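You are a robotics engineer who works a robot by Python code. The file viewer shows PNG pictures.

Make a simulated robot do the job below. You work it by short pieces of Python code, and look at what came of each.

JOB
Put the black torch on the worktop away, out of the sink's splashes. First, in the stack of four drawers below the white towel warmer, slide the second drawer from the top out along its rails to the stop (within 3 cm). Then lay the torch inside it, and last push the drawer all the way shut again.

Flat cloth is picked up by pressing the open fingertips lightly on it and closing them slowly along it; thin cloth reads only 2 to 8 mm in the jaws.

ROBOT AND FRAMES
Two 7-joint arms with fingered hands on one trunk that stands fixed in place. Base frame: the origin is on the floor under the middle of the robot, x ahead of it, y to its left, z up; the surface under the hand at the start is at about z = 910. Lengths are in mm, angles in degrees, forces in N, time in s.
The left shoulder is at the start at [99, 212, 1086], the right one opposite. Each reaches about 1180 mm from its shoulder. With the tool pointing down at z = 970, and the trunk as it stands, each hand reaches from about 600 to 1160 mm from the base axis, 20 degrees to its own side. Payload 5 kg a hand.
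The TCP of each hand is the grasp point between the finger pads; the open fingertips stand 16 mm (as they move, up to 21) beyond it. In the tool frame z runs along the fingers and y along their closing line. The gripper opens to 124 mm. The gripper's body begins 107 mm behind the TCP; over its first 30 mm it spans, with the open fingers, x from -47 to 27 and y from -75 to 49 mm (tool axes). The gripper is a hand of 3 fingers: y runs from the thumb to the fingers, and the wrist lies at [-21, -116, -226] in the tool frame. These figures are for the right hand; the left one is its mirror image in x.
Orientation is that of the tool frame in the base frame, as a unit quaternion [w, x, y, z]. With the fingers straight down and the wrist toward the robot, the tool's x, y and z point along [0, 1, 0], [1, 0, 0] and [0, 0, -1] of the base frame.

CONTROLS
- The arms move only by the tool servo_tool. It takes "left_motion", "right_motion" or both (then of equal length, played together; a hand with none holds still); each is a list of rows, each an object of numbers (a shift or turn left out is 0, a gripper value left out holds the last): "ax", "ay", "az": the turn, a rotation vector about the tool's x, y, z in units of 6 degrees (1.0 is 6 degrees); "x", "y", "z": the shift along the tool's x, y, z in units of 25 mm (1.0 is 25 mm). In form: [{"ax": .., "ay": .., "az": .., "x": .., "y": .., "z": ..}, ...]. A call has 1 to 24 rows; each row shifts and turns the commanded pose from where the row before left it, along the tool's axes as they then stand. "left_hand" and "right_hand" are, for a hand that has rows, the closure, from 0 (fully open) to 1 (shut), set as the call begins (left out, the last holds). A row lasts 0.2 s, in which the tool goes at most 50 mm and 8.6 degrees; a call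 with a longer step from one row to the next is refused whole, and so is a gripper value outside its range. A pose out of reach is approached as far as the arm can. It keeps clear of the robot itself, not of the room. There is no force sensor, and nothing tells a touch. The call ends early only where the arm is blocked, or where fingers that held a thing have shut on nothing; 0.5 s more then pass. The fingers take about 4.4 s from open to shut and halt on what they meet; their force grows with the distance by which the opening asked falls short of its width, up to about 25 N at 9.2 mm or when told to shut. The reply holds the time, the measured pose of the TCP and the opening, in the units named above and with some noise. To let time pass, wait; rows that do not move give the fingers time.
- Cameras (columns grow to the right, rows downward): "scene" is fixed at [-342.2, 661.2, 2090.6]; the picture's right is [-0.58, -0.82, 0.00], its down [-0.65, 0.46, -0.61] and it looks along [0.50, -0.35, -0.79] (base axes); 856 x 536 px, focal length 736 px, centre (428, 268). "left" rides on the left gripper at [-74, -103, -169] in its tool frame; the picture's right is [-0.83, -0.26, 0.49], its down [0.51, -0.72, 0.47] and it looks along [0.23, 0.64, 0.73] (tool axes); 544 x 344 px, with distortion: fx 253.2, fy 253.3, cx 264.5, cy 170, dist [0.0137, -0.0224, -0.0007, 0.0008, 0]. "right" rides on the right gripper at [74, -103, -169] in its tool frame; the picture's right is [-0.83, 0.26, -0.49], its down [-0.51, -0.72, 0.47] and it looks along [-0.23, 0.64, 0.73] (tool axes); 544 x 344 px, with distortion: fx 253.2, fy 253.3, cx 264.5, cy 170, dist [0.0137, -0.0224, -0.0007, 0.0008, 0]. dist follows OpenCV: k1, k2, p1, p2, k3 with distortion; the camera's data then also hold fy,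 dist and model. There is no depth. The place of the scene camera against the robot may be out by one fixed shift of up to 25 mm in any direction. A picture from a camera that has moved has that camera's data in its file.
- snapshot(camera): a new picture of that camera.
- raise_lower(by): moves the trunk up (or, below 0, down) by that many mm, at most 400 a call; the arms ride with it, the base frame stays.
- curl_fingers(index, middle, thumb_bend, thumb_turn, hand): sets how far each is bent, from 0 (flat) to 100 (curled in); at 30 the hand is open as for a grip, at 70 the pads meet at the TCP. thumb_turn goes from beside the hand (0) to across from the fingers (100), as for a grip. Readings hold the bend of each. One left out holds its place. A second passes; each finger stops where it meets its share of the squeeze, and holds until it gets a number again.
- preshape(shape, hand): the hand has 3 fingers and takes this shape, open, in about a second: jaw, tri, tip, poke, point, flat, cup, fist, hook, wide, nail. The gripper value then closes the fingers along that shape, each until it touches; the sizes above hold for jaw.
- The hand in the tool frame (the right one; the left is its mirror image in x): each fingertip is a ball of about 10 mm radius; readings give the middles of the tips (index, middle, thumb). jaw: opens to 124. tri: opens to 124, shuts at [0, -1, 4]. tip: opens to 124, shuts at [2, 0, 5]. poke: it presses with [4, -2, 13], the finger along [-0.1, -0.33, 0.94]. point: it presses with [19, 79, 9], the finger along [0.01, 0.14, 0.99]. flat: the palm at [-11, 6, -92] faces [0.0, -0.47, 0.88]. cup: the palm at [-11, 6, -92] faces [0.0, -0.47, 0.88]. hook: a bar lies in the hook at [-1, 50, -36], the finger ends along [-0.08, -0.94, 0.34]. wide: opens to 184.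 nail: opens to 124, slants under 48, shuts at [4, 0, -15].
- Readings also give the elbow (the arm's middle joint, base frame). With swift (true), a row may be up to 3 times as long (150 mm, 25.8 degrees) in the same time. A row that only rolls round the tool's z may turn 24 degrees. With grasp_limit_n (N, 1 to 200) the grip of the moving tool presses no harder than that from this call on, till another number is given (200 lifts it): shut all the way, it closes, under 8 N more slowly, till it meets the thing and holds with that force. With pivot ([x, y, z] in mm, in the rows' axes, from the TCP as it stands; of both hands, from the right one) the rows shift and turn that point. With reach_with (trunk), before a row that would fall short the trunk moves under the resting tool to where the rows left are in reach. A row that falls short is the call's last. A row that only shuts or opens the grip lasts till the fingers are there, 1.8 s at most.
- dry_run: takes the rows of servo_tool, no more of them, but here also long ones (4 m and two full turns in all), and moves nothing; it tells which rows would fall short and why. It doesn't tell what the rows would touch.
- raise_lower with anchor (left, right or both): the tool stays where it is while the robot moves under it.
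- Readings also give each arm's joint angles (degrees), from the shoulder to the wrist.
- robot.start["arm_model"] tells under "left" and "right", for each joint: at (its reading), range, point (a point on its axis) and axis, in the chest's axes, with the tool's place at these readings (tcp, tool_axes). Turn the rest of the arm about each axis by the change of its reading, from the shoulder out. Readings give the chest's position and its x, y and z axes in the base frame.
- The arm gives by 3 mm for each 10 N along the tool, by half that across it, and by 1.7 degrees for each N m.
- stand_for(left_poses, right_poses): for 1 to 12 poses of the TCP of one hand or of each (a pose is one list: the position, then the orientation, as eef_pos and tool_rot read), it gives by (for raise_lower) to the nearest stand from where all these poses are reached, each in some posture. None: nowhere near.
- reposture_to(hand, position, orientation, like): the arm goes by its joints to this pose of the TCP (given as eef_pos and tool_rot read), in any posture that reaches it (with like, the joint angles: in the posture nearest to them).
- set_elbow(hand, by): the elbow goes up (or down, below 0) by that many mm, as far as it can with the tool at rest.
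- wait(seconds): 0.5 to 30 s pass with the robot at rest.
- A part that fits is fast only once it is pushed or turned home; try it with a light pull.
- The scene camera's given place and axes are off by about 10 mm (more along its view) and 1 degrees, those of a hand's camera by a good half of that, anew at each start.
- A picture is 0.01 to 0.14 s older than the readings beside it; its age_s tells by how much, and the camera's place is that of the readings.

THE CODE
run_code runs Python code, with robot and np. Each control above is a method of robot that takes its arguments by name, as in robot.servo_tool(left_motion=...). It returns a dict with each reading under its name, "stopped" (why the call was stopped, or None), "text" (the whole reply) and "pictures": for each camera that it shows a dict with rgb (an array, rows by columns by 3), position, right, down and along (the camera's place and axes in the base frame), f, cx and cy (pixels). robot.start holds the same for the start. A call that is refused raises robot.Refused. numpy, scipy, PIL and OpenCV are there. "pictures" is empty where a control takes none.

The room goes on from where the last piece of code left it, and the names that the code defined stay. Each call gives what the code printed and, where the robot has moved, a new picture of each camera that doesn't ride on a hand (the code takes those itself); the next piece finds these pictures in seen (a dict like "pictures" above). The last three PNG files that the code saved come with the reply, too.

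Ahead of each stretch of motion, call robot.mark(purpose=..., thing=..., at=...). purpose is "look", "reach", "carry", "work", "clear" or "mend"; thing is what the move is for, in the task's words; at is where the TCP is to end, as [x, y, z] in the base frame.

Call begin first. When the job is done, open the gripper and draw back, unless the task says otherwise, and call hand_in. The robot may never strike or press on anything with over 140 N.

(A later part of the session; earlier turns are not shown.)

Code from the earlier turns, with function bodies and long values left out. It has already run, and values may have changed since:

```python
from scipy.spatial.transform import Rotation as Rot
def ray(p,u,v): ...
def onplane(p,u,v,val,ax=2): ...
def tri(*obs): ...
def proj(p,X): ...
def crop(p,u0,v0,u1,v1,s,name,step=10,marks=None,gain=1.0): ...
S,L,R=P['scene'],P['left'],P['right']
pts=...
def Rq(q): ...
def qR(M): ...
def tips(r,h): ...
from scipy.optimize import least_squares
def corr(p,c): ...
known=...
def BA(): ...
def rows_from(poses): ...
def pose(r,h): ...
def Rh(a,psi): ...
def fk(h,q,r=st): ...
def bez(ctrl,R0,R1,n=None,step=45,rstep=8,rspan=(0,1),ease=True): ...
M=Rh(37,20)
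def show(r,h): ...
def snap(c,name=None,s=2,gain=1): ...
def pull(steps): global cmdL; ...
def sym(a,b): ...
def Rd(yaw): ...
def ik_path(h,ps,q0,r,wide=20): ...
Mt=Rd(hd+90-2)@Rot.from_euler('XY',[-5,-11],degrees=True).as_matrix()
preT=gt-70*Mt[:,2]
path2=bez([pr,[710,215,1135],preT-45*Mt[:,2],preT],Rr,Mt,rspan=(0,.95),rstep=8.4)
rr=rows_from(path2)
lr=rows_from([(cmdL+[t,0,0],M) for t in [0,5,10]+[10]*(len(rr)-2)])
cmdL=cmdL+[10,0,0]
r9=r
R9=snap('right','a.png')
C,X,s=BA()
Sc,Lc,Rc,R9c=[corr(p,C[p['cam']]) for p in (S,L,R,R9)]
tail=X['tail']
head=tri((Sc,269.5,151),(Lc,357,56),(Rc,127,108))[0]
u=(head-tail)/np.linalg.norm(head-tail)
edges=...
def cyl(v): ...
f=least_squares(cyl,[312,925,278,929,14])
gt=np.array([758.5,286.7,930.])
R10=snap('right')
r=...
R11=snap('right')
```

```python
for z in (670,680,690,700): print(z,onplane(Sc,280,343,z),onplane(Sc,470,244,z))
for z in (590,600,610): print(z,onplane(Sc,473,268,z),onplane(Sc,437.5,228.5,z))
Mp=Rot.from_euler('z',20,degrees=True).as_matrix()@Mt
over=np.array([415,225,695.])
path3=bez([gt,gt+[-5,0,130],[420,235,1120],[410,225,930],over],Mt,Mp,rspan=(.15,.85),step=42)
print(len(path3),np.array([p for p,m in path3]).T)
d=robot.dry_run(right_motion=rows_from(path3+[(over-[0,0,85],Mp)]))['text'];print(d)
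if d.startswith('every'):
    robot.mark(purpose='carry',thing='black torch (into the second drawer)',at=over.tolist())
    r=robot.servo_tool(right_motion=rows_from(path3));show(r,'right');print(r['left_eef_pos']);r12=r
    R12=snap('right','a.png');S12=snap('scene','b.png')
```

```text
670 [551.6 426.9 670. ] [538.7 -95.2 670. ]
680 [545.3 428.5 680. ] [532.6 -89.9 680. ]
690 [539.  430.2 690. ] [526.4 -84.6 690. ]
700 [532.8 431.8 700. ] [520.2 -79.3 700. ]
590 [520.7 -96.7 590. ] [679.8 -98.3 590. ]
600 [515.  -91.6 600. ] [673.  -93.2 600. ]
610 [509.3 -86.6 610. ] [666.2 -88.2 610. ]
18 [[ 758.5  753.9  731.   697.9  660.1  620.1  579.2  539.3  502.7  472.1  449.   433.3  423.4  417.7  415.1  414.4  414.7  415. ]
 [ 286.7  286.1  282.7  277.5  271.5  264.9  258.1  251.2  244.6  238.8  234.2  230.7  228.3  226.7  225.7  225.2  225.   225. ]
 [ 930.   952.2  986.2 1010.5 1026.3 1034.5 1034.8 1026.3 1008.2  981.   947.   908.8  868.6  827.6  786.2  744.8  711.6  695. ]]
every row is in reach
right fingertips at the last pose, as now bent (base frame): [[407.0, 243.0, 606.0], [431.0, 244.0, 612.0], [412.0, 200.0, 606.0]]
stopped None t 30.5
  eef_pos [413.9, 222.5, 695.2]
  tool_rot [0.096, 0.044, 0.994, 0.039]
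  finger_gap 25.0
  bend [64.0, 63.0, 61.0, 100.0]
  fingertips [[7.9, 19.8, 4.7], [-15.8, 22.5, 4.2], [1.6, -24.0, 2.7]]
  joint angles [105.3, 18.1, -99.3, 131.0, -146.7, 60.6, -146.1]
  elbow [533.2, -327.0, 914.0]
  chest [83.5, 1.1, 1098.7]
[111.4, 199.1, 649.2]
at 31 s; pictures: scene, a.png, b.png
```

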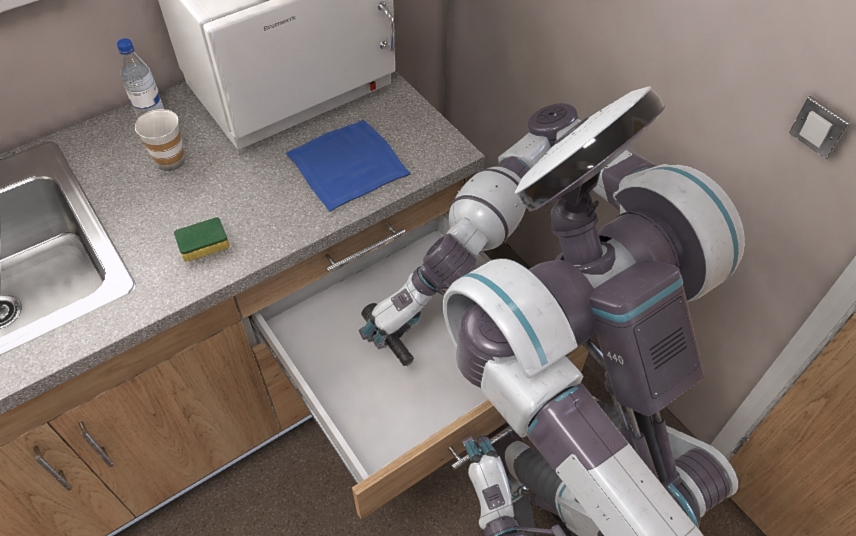

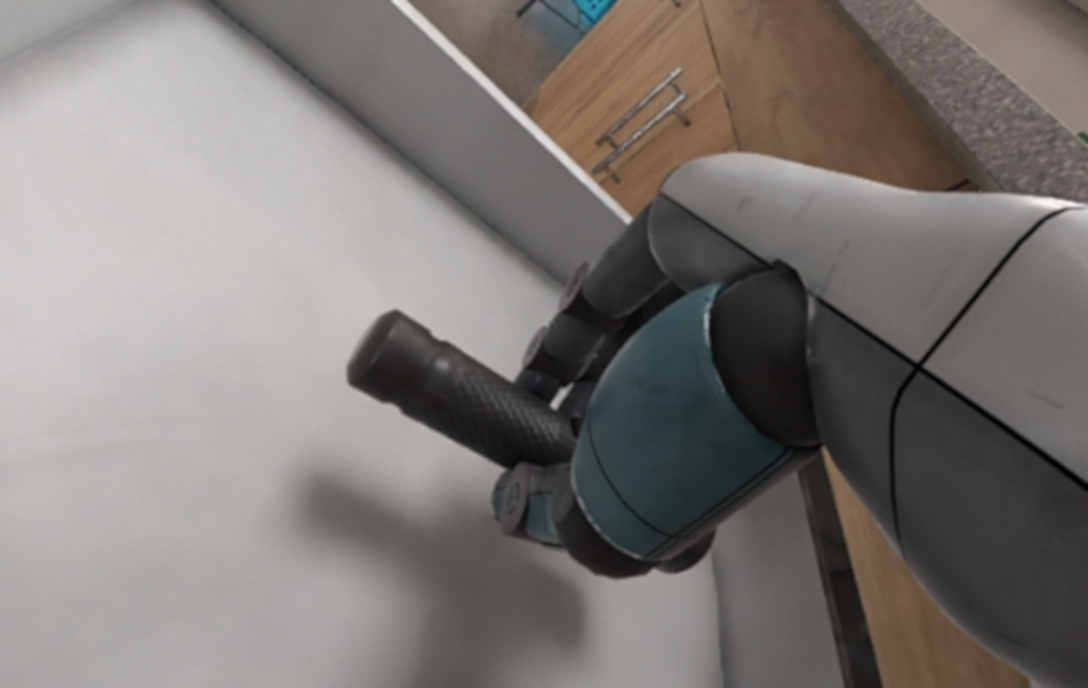

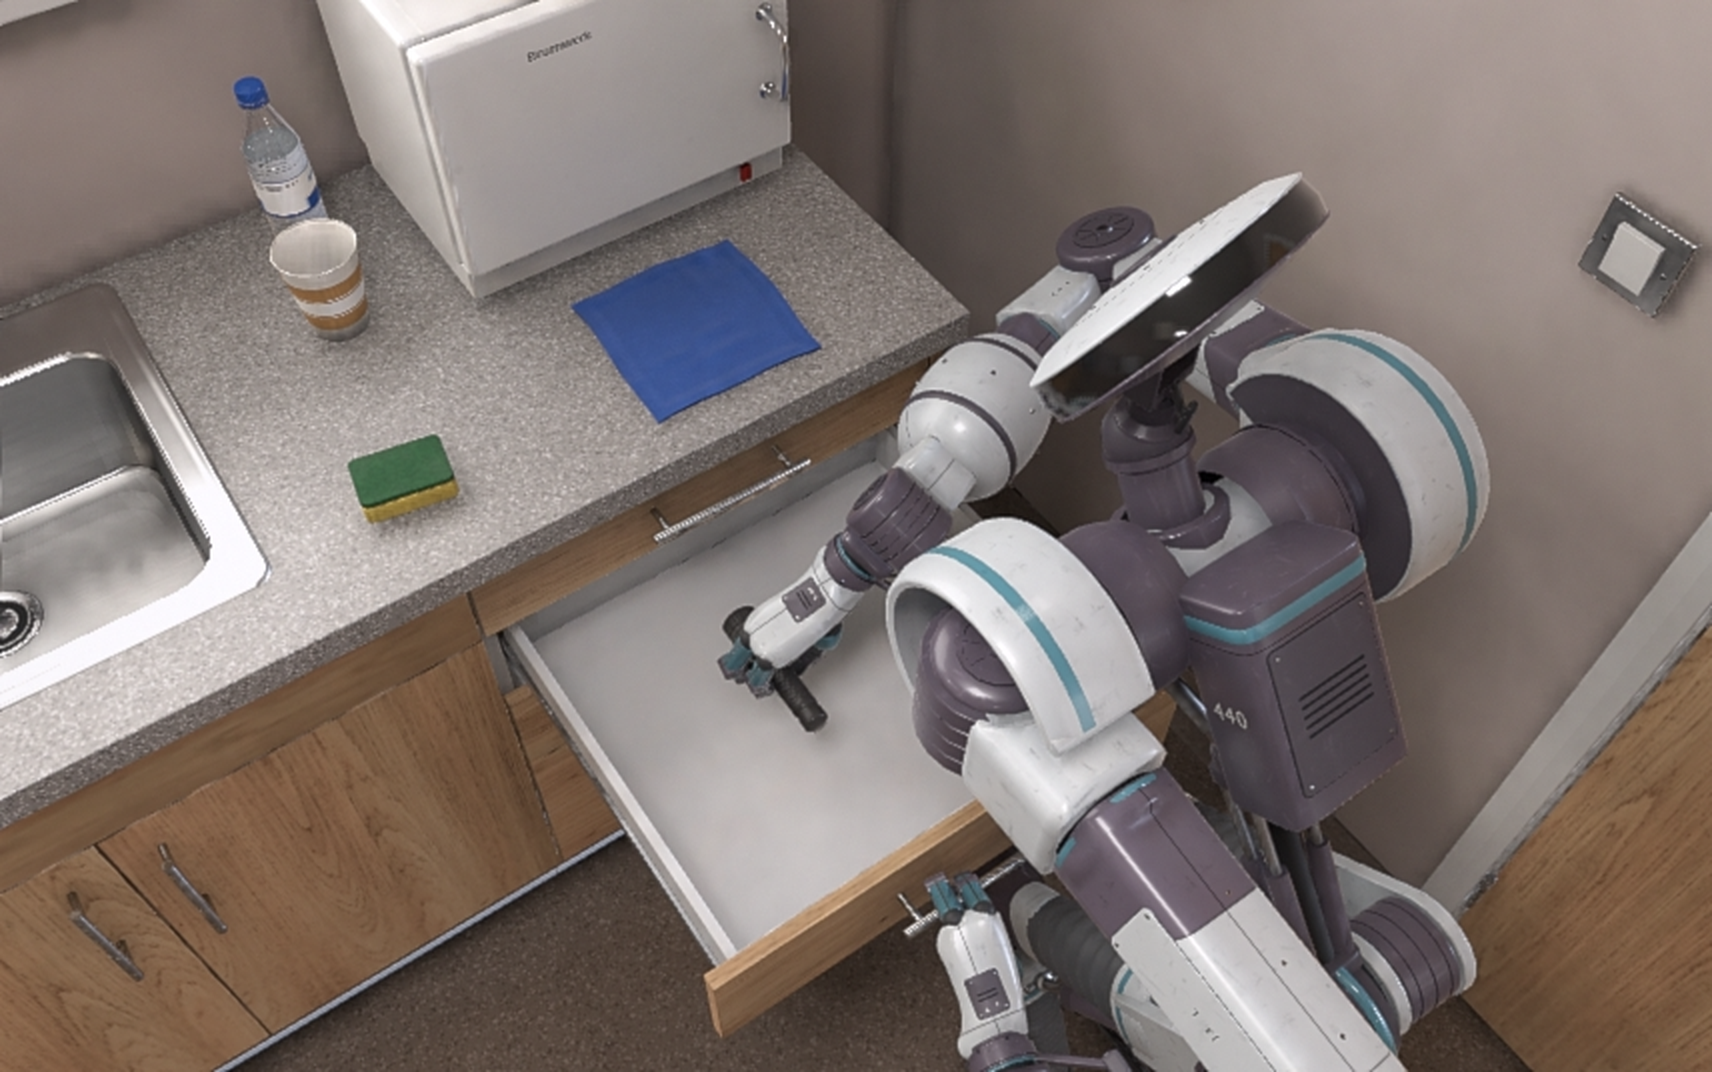

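```python
R12c=corr(R12,C[2])
for z in (590,600,610,620):
    print(z,'left edge',onplane(R12c,150,35.5,z),onplane(R12c,275,137,z),'back',onplane(R12c,360,325,z),onplane(Sc,360,270,z),'front',onplane(R12c,30,19,z))
for z in (660,670,680,690):
    print(z,onplane(R12c,196,0,z),onplane(R12c,312,111,z),onplane(Sc,280,343,z),onplane(Sc,368,474,z))
crop(R12,0,0,330,160,4,'a.png',gain=1.3,step=20);crop(S12,300,230,400,310,9,'b.png',gain=1.3);crop(R12,320,240,450,344,7,'c.png',gain=1.4)
```

```text
590 left edge [239.5 469.4 590. ] [482.7 468.4 590. ] back [701.9 222.5 590. ] [678.8 144.3 590. ] front [158.8 361.3 590. ]
600 left edge [242.3 455.1 600. ] [475.5 454.1 600. ] back [685.8 218.3 600. ] [672.  147.7 600. ] front [164.9 351.4 600. ]
610 left edge [245.1 440.7 610. ] [468.4 439.8 610. ] back [669.6 214.  610. ] [665.2 151.2 610. ] front [170.9 341.5 610. ]
620 left edge [247.9 426.4 620. ] [461.2 425.5 620. ] back [653.5 209.8 620. ] [658.5 154.6 620. ] front [177.  331.6 620. ]
660 [262.6 501.5 660. ] [500.6 499.1 660. ] [557.9 425.3 660. ] [185.5 424.9 660. ]
670 [265.2 479.5 670. ] [489.5 477.3 670. ] [551.6 426.9 670. ] [181.9 426.5 670. ]
680 [267.7 457.6 680. ] [478.5 455.5 680. ] [545.3 428.5 680. ] [178.2 428.1 680. ]
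690 [270.3 435.7 690. ] [467.4 433.7 690. ] [539.  430.2 690. ] [174.5 429.8 690. ]
at 31 s; pictures: a.png, b.png, c.png
```

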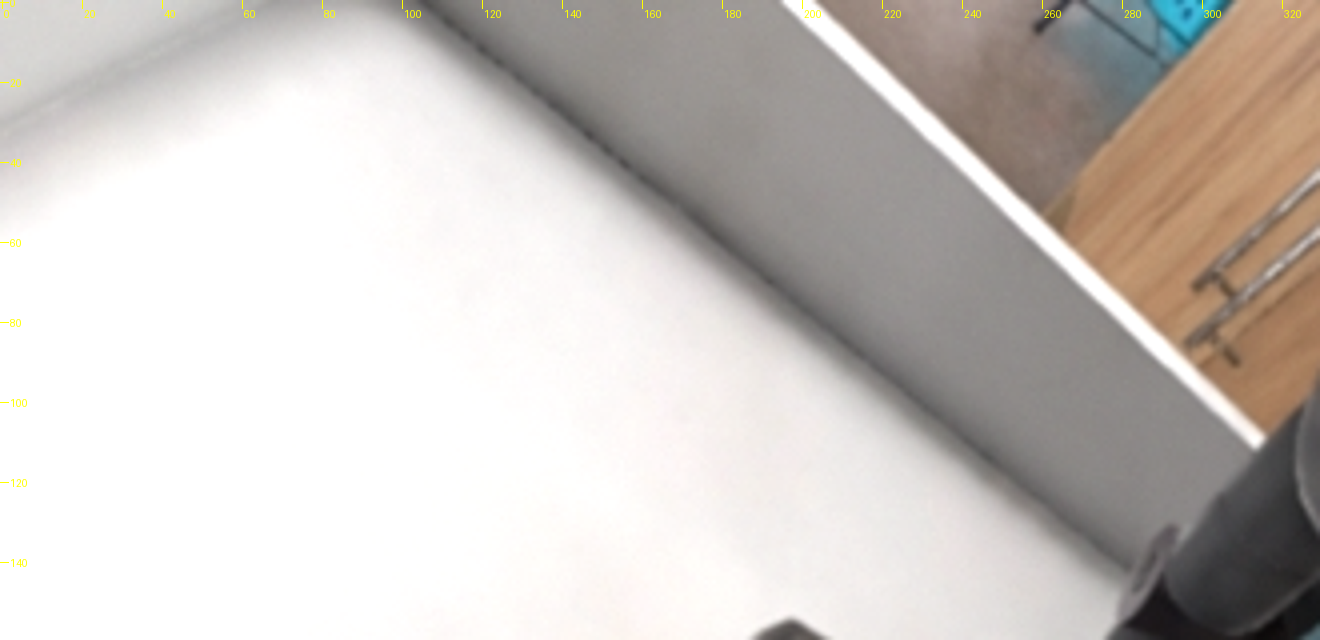

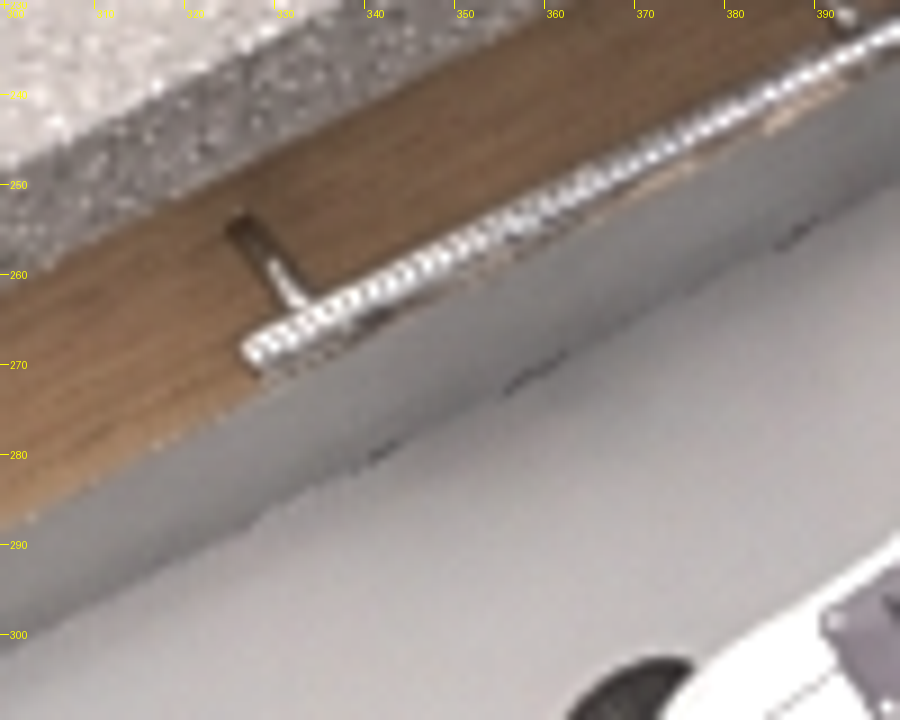

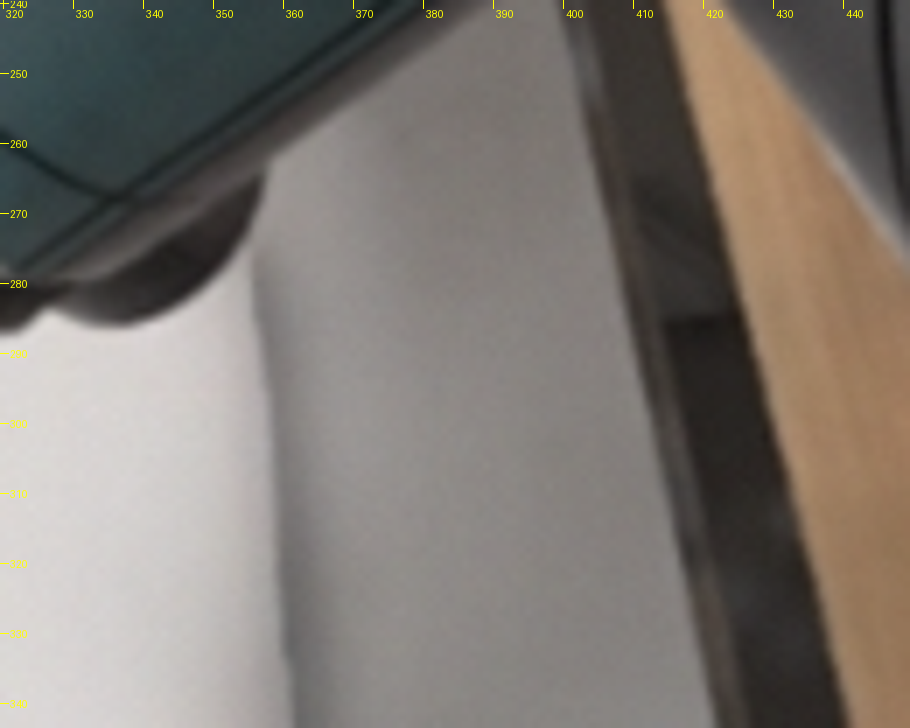

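```python
put=np.array([415,225,636.5])
robot.mark(purpose='carry',thing='black torch (into the second drawer)',at=put.tolist())
r=robot.servo_tool(right_motion=rows_from([(over+(put-over)*t,Mp) for t in (0,.35,.65,.83,.93,1)]));show(r,'right')
R13=snap('right','c.png');r13=r
crop(R12,100,120,380,344,4,'a.png',gain=1.2);crop(R13,100,120,380,344,4,'b.png',gain=1.2)
```

```text
stopped None t 31.9
  eef_pos [412.1, 222.0, 638.2]
  tool_rot [0.096, 0.044, 0.994, 0.039]
  finger_gap 25.0
  bend [64.0, 63.0, 61.0, 100.0]
  fingertips [[7.9, 19.8, 4.7], [-15.8, 22.5, 4.2], [1.6, -24.0, 2.7]]
  joint angles [100.7, 18.6, -102.8, 127.3, -152.8, 57.1, -147.0]
  elbow [512.9, -328.4, 881.8]
  chest [83.5, 1.2, 1098.7]
at 32 s; pictures: scene, c.png, a.png, b.png
```

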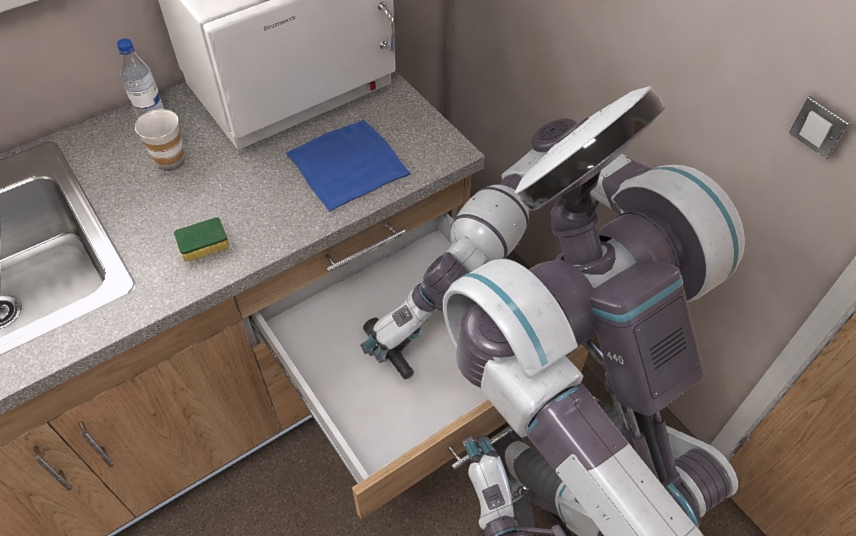

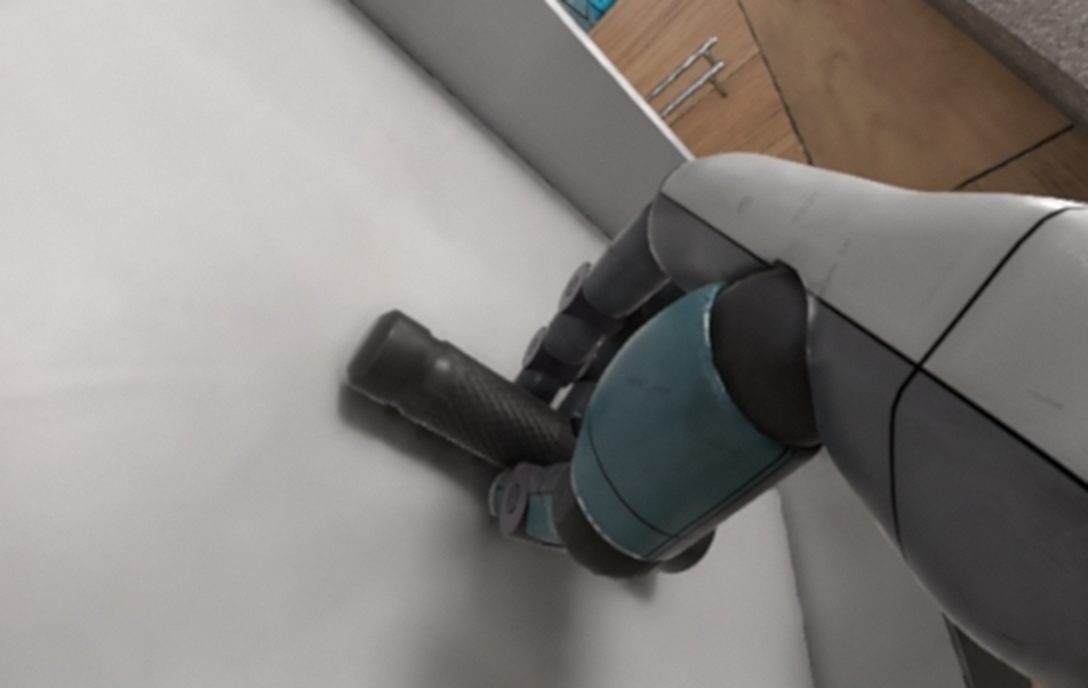

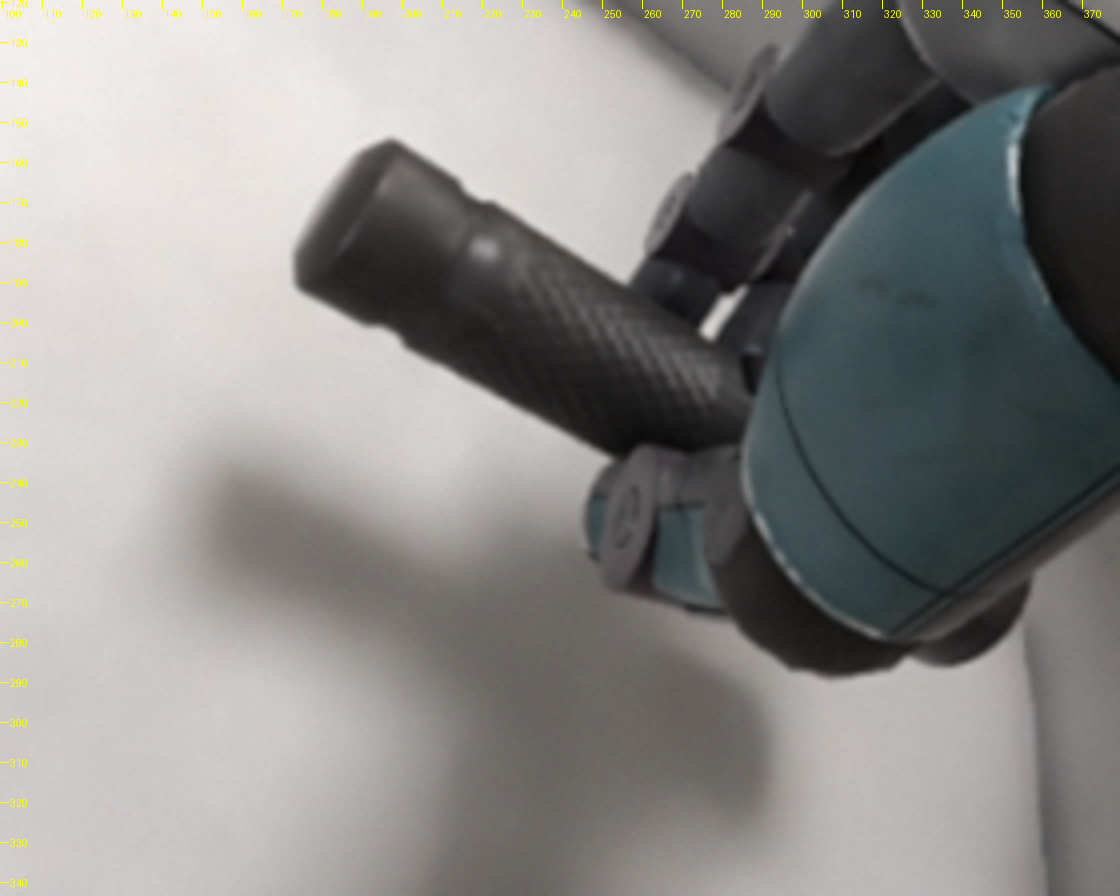

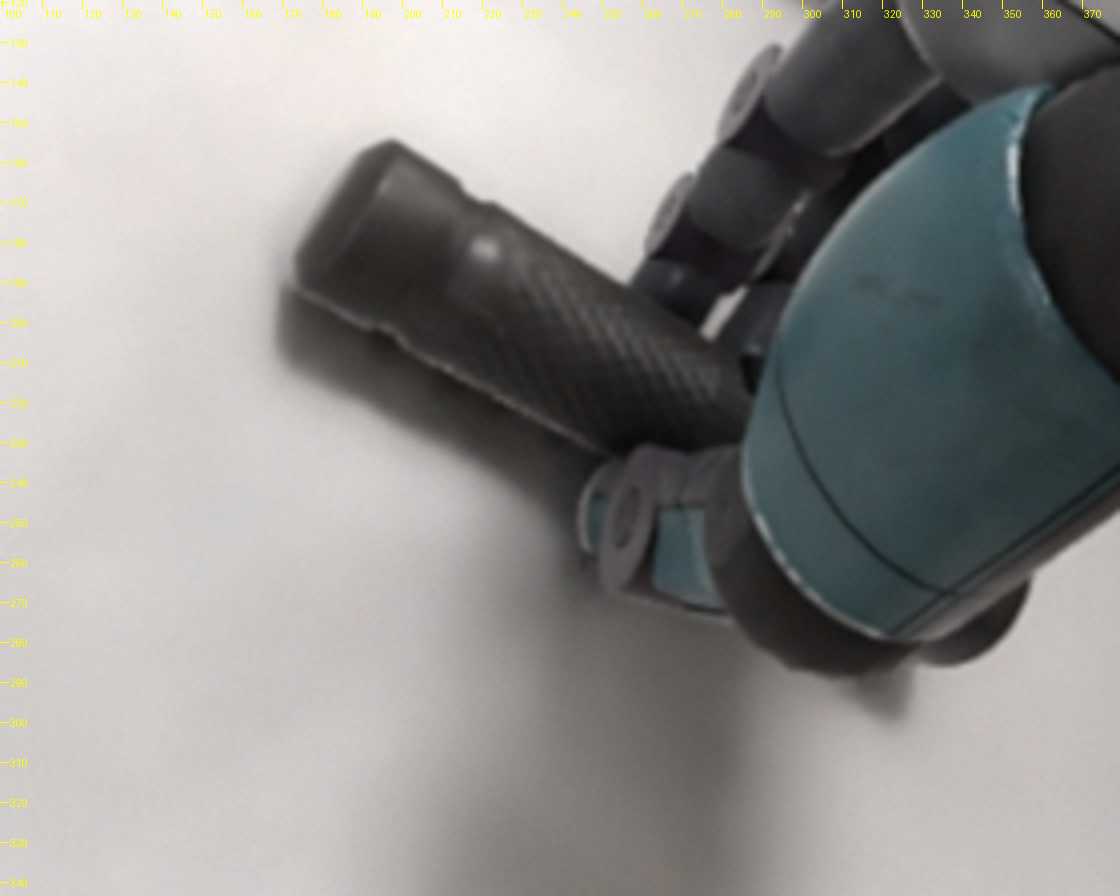

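```python
put2=put-[0,0,4]
robot.mark(purpose='carry',thing='black torch (into the second drawer)',at=put2.tolist())
r=robot.servo_tool(right_motion=rows_from([(put,Mp),(put2,Mp)]));show(r,'right')
R14=snap('right')
robot.mark(purpose='clear',thing='black torch',at=put2.tolist())
r=robot.servo_tool(right_motion=[{'x':0}],right_hand=0.58);show(r,'right')
R15=snap('right')
crop(R14,100,120,380,344,4,'a.png',gain=1.2);crop(R15,100,120,380,344,4,'b.png',gain=1.2)
```

```text
stopped None t 32.5
  eef_pos [411.7, 223.7, 636.5]
  tool_rot [0.098, 0.046, 0.993, 0.039]
  finger_gap 25.5
  bend [65.0, 63.0, 60.0, 100.0]
  fingertips [[8.0, 17.9, 5.6], [-15.8, 22.5, 4.2], [-1.5, -24.3, 2.9]]
  joint angles [100.4, 18.6, -102.9, 127.2, -153.3, 57.1, -147.0]
  elbow [518.9, -332.7, 879.0]
  chest [83.3, 1.1, 1098.7]
stopped None t 34.2
  eef_pos [412.2, 224.1, 636.9]
  tool_rot [0.097, 0.045, 0.994, 0.037]
  finger_gap 55.3
  bend [53.0, 53.0, 52.0, 100.0]
  fingertips [[8.5, 36.2, 4.7], [-16.4, 35.9, 4.7], [-1.8, -41.0, 3.1]]
  joint angles [100.7, 18.4, -102.9, 127.1, -152.8, 57.3, -147.1]
  elbow [516.1, -327.4, 881.9]
  chest [83.1, 1.2, 1098.7]
at 34 s; pictures: scene, a.png, b.png
```

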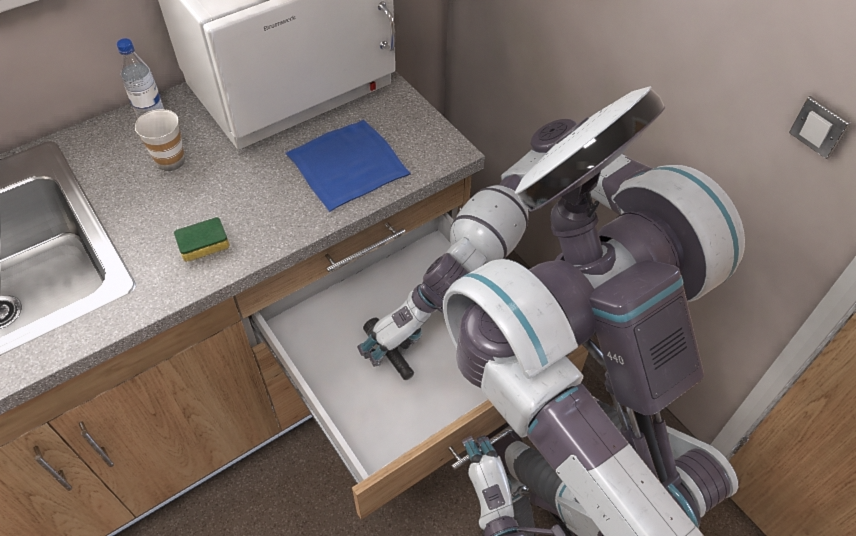

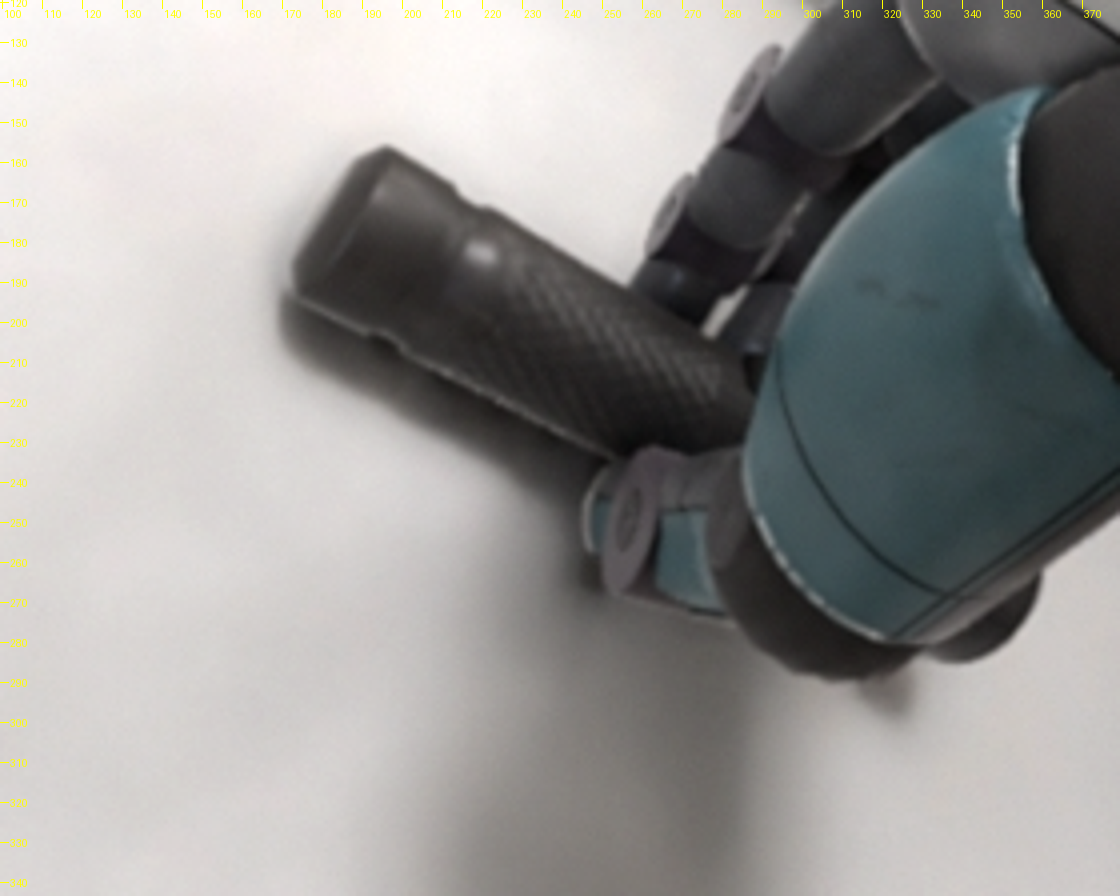

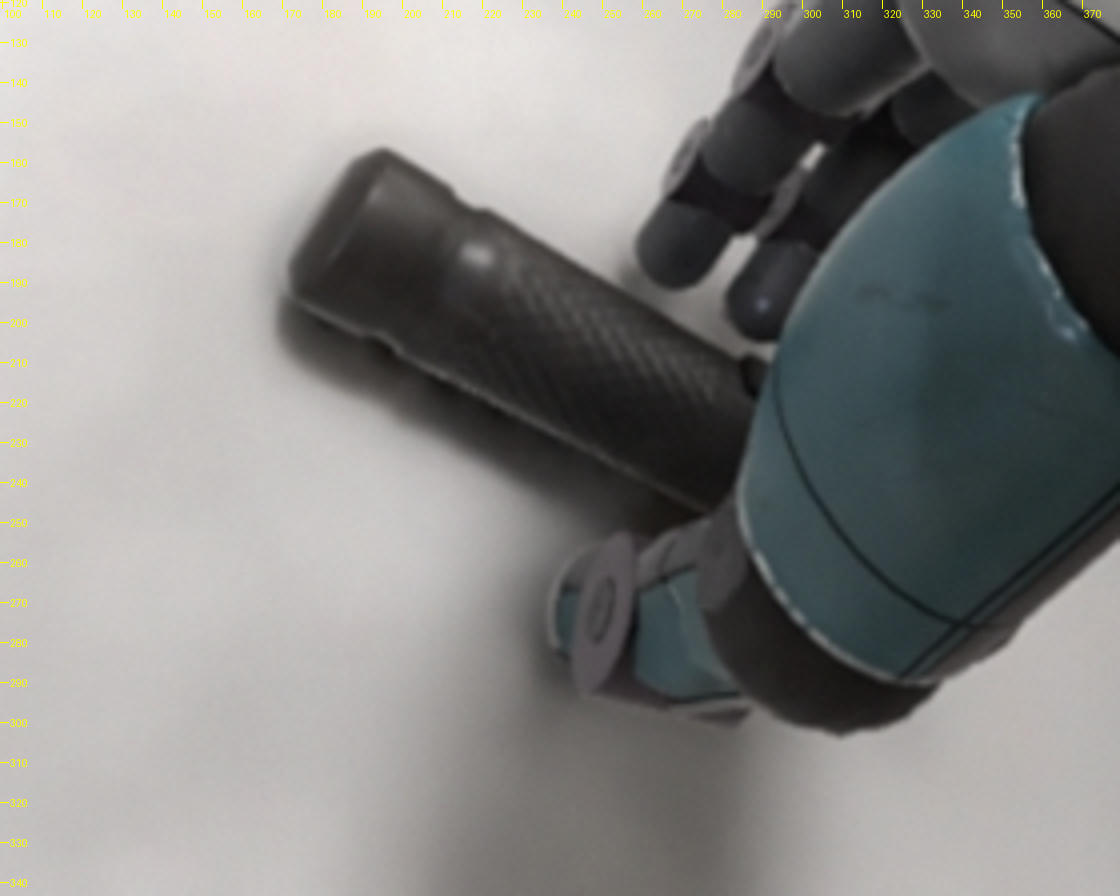

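```python
up=np.array([445,195,885.])
path4=bez([put2,put2+[0,0,110],up],Mp,Mp)
d=robot.dry_run(right_motion=rows_from(path4))['text'];print(d)
if d.startswith('every'):
    robot.mark(purpose='clear',thing='black torch',at=up.tolist())
    r=robot.servo_tool(right_motion=rows_from(path4),right_hand=0.0);show(r,'right');show(r,'left')
R16=snap('right','a.png');S16=snap('scene');crop(S16,240,200,540,520,3,'b.png',step=20)
print(robot.dry_run(left_motion=rows_from([(cmdL+[t,0,0],M) for t in np.linspace(0,485,17)]))['text'])
```

```text
every row is in reach
right fingertips at the last pose, as now bent (base frame): [[438.0, 230.0, 882.0], [463.0, 228.0, 887.0], [441.0, 152.0, 879.0]]
stopped None t 36.1
  eef_pos [441.7, 192.5, 885.9]
  tool_rot [0.097, 0.045, 0.994, 0.038]
  finger_gap 117.8
  bend [31.0, 30.0, 33.0, 97.0]
  fingertips [[8.6, 68.2, 3.7], [-14.7, 71.5, 4.4], [0.5, -72.2, 1.3]]
  joint angles [121.9, 21.7, -84.2, 136.0, -120.0, 64.2, -148.8]
  elbow [554.9, -356.8, 1056.3]
  chest [83.3, 1.2, 1098.7]
stopped None t 36.1
  eef_pos [111.4, 199.1, 649.2]
  tool_rot [0.421, 0.677, 0.57, 0.201]
  finger_gap 1.0
  bend [70.0, 72.0, 68.0, 100.0]
  fingertips [[-8.0, 8.5, 4.5], [16.4, 3.2, 2.2], [1.1, -10.9, 2.4]]
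  joint angles [-51.4, -1.6, 12.8, 127.6, 159.8, -57.4, -142.9]
  elbow [-378.9, 208.6, 1031.6]
  chest [83.3, 1.2, 1098.7]
every row is in reach
left fingertips at the last pose, as now bent (base frame): [[597.0, 191.0, 658.0], [597.0, 215.0, 650.0], [585.0, 201.0, 642.0]]
at 37 s; pictures: scene, a.png, b.png
```

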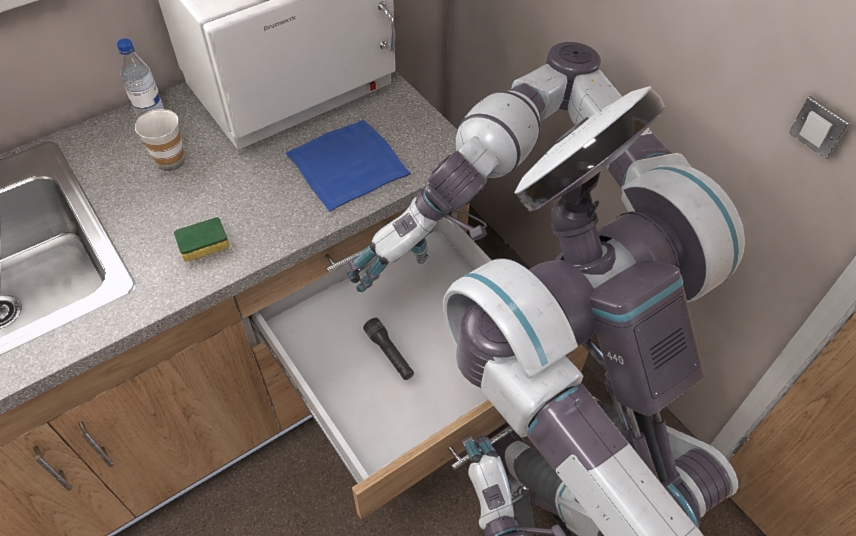

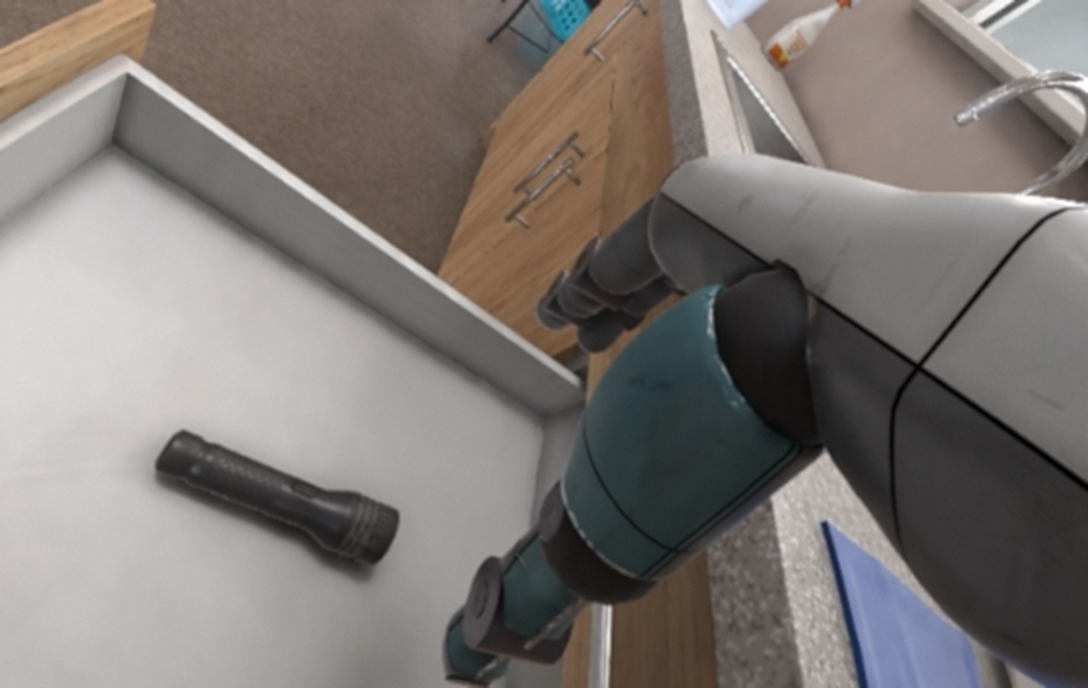

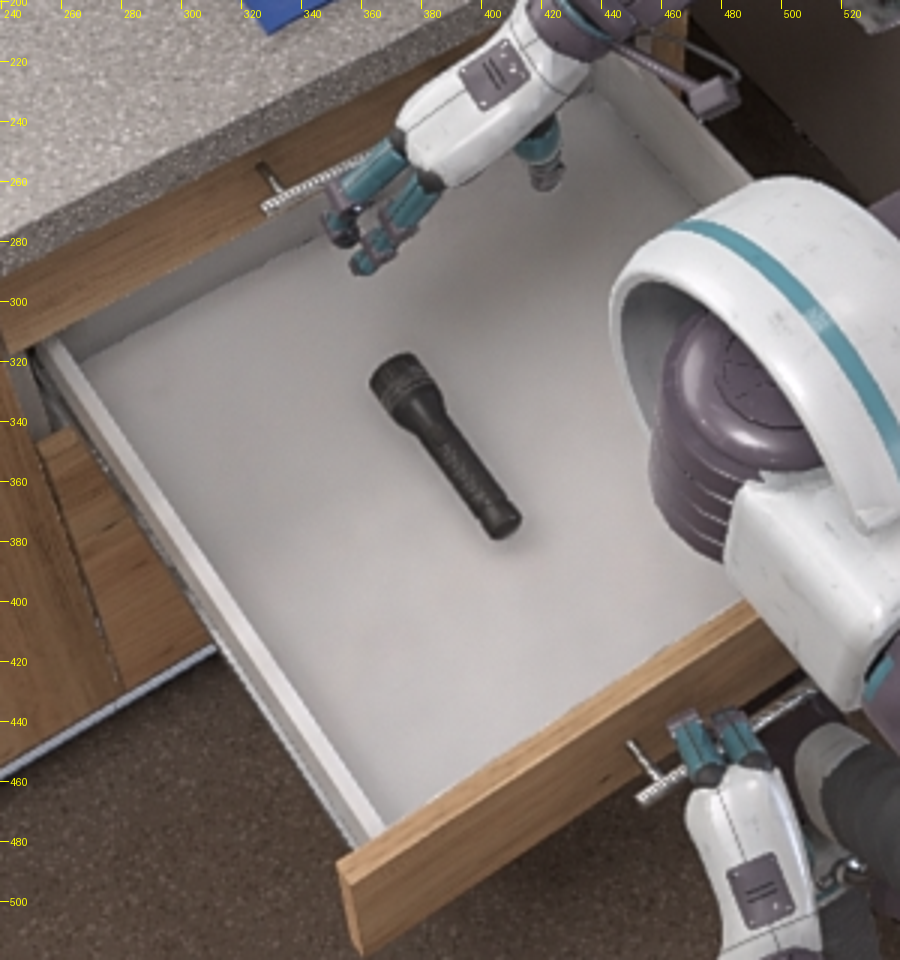

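```python
w=np.array([8,14,18,22]+[24]*15+[20,16,11,7,4],float);w*=(589-cmdL[0])/w.sum()
robot.mark(purpose='work',thing='second drawer from the top (push it shut)',at=[589,200,651.5])
r=pull(-w);r17=r
L17=snap('left','a.png',gain=1.5);S17=snap('scene');crop(S17,220,170,480,440,4,'b.png',step=20,gain=1.3)
```

```text
stopped None t 42.1
  eef_pos [590.1, 199.7, 649.0]
  tool_rot [0.422, 0.677, 0.568, 0.199]
  finger_gap 2.0
  bend [72.0, 73.0, 68.0, 100.0]
  fingertips [[-7.5, 4.4, 3.3], [14.0, 1.7, 1.2], [1.3, -11.2, 3.9]]
  joint angles [8.6, 26.8, -4.5, 125.2, 135.2, 3.1, -102.0]
  elbow [-67.5, 427.5, 687.3]
  chest [85.3, 0.0, 1097.3]
  cmd [589.  200.  651.5] lag [ 1.1 -0.3 -2.5] rot [-0.  -0.2 -0.2]
at 43 s; pictures: scene, a.png, b.png
```

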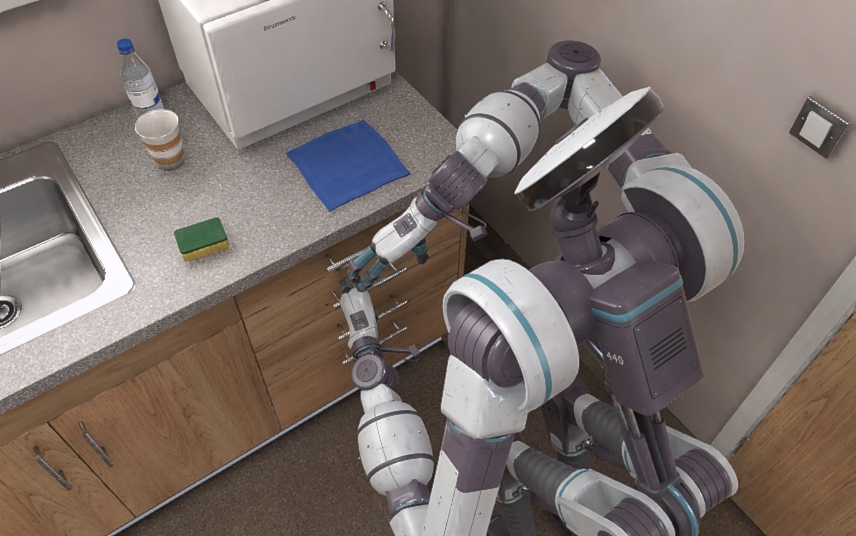

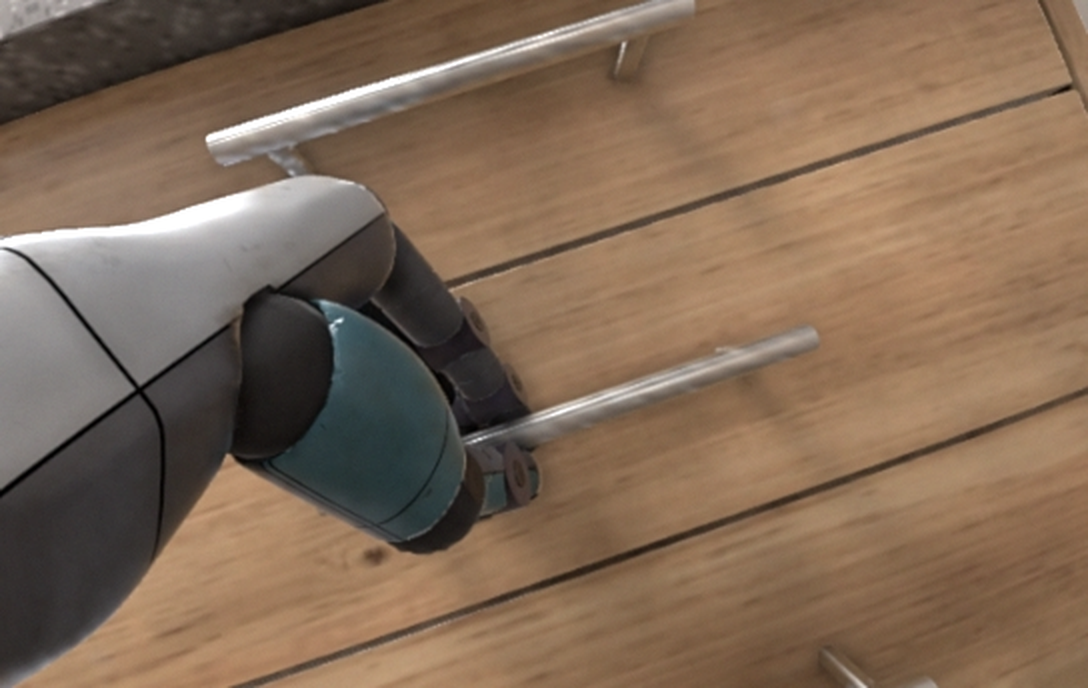

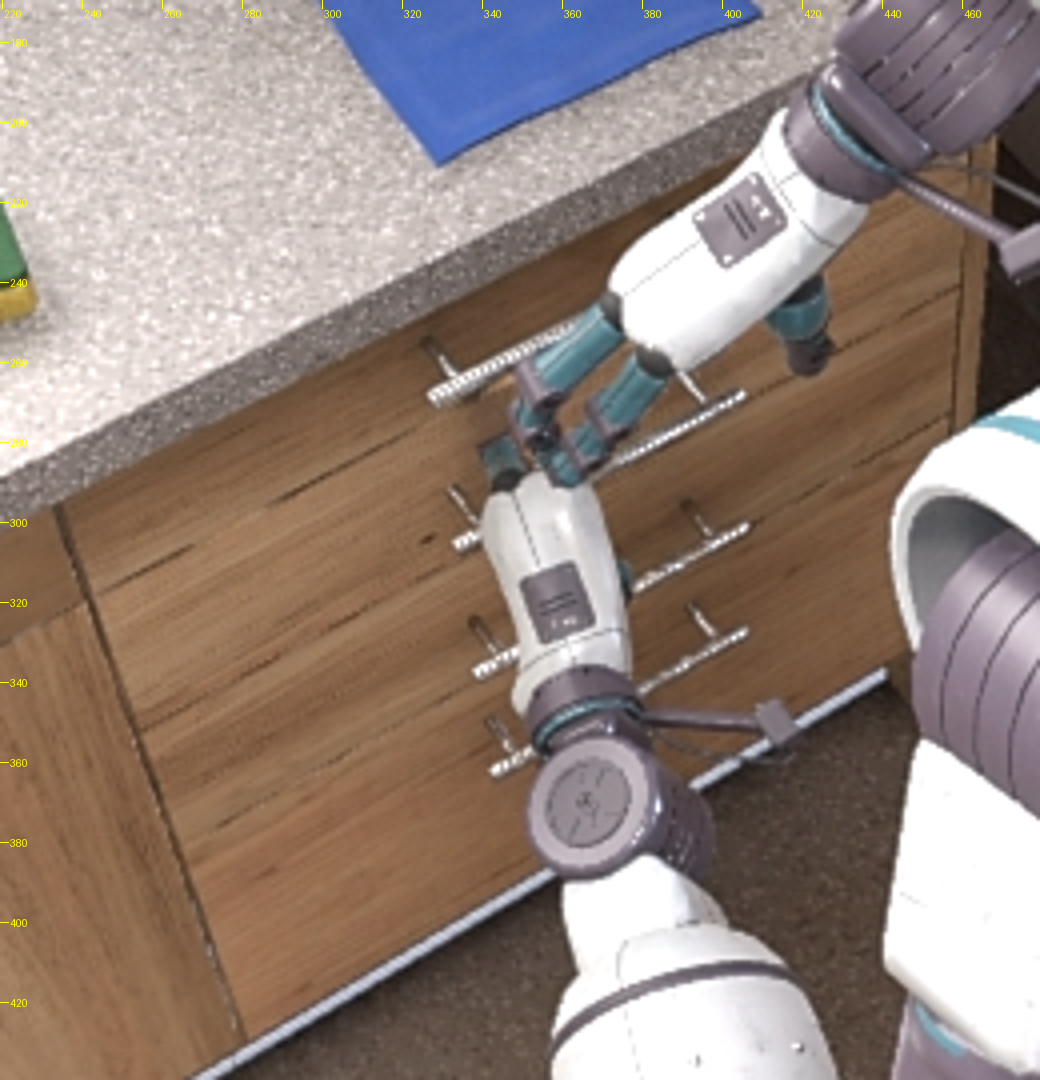

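```python
end=np.array([465,215,675.])
path5=bez([cmdL,cmdL+[-42,0,28],end],M,M,step=36)
d=robot.dry_run(left_motion=rows_from(path5))['text'];print(d,np.array([p for p,m in path5]))
robot.mark(purpose='clear',thing='second drawer from the top (its handle)',at=end.tolist())
r=robot.servo_tool(left_motion=[{'x':0}],left_hand=0.8);show(r,'left')
if d.startswith('every') and r['left_finger_gap']>19:
    r=robot.servo_tool(left_motion=rows_from(path5),left_hand=0.0);show(r,'left')
L18=snap('left','a.png',gain=1.5);S18=snap('scene')
crop(S18,310,240,430,380,7,'b.png',marks=[(333.5,306),(405.3,267.8),(332.3,291.3),(327.5,269),(406,301.5),(406.7,327)],gain=1.2)
```

```text
every row is in reach
left fingertips at the last pose, as now bent (base frame): [[466.0, 206.0, 678.0], [470.0, 229.0, 673.0], [459.0, 214.0, 664.0]] [[589.  200.  651.5]
 [572.4 200.5 660.6]
 [539.7 203.4 670.9]
 [505.8 208.1 675.1]
 [478.6 212.6 675.5]
 [465.  215.  675. ]]
stopped None t 46.4
  eef_pos [586.3, 200.8, 652.4]
  tool_rot [0.421, 0.677, 0.569, 0.2]
  finger_gap 24.5
  bend [63.0, 65.0, 62.0, 100.0]
  fingertips [[-7.2, 21.5, 5.5], [15.4, 19.2, 4.3], [0.4, -22.7, 3.8]]
  joint angles [8.2, 27.3, -4.4, 125.8, 135.3, 3.4, -101.9]
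  elbow [-67.7, 429.3, 689.9]
  chest [83.1, -0.5, 1098.1]
stopped None t 47.9
  eef_pos [463.1, 216.4, 674.8]
  tool_rot [0.42, 0.678, 0.57, 0.2]
  finger_gap 109.2
  bend [35.0, 35.0, 35.0, 98.0]
  fingertips [[-7.3, 63.8, 5.4], [15.4, 64.4, 5.0], [0.0, -66.0, 4.2]]
  joint angles [-11.0, 19.4, 6.4, 135.9, 135.3, -7.1, -105.6]
  elbow [-206.7, 373.7, 753.6]
  chest [83.4, -0.5, 1098.4]
at 48 s; pictures: scene, a.png, b.png
```

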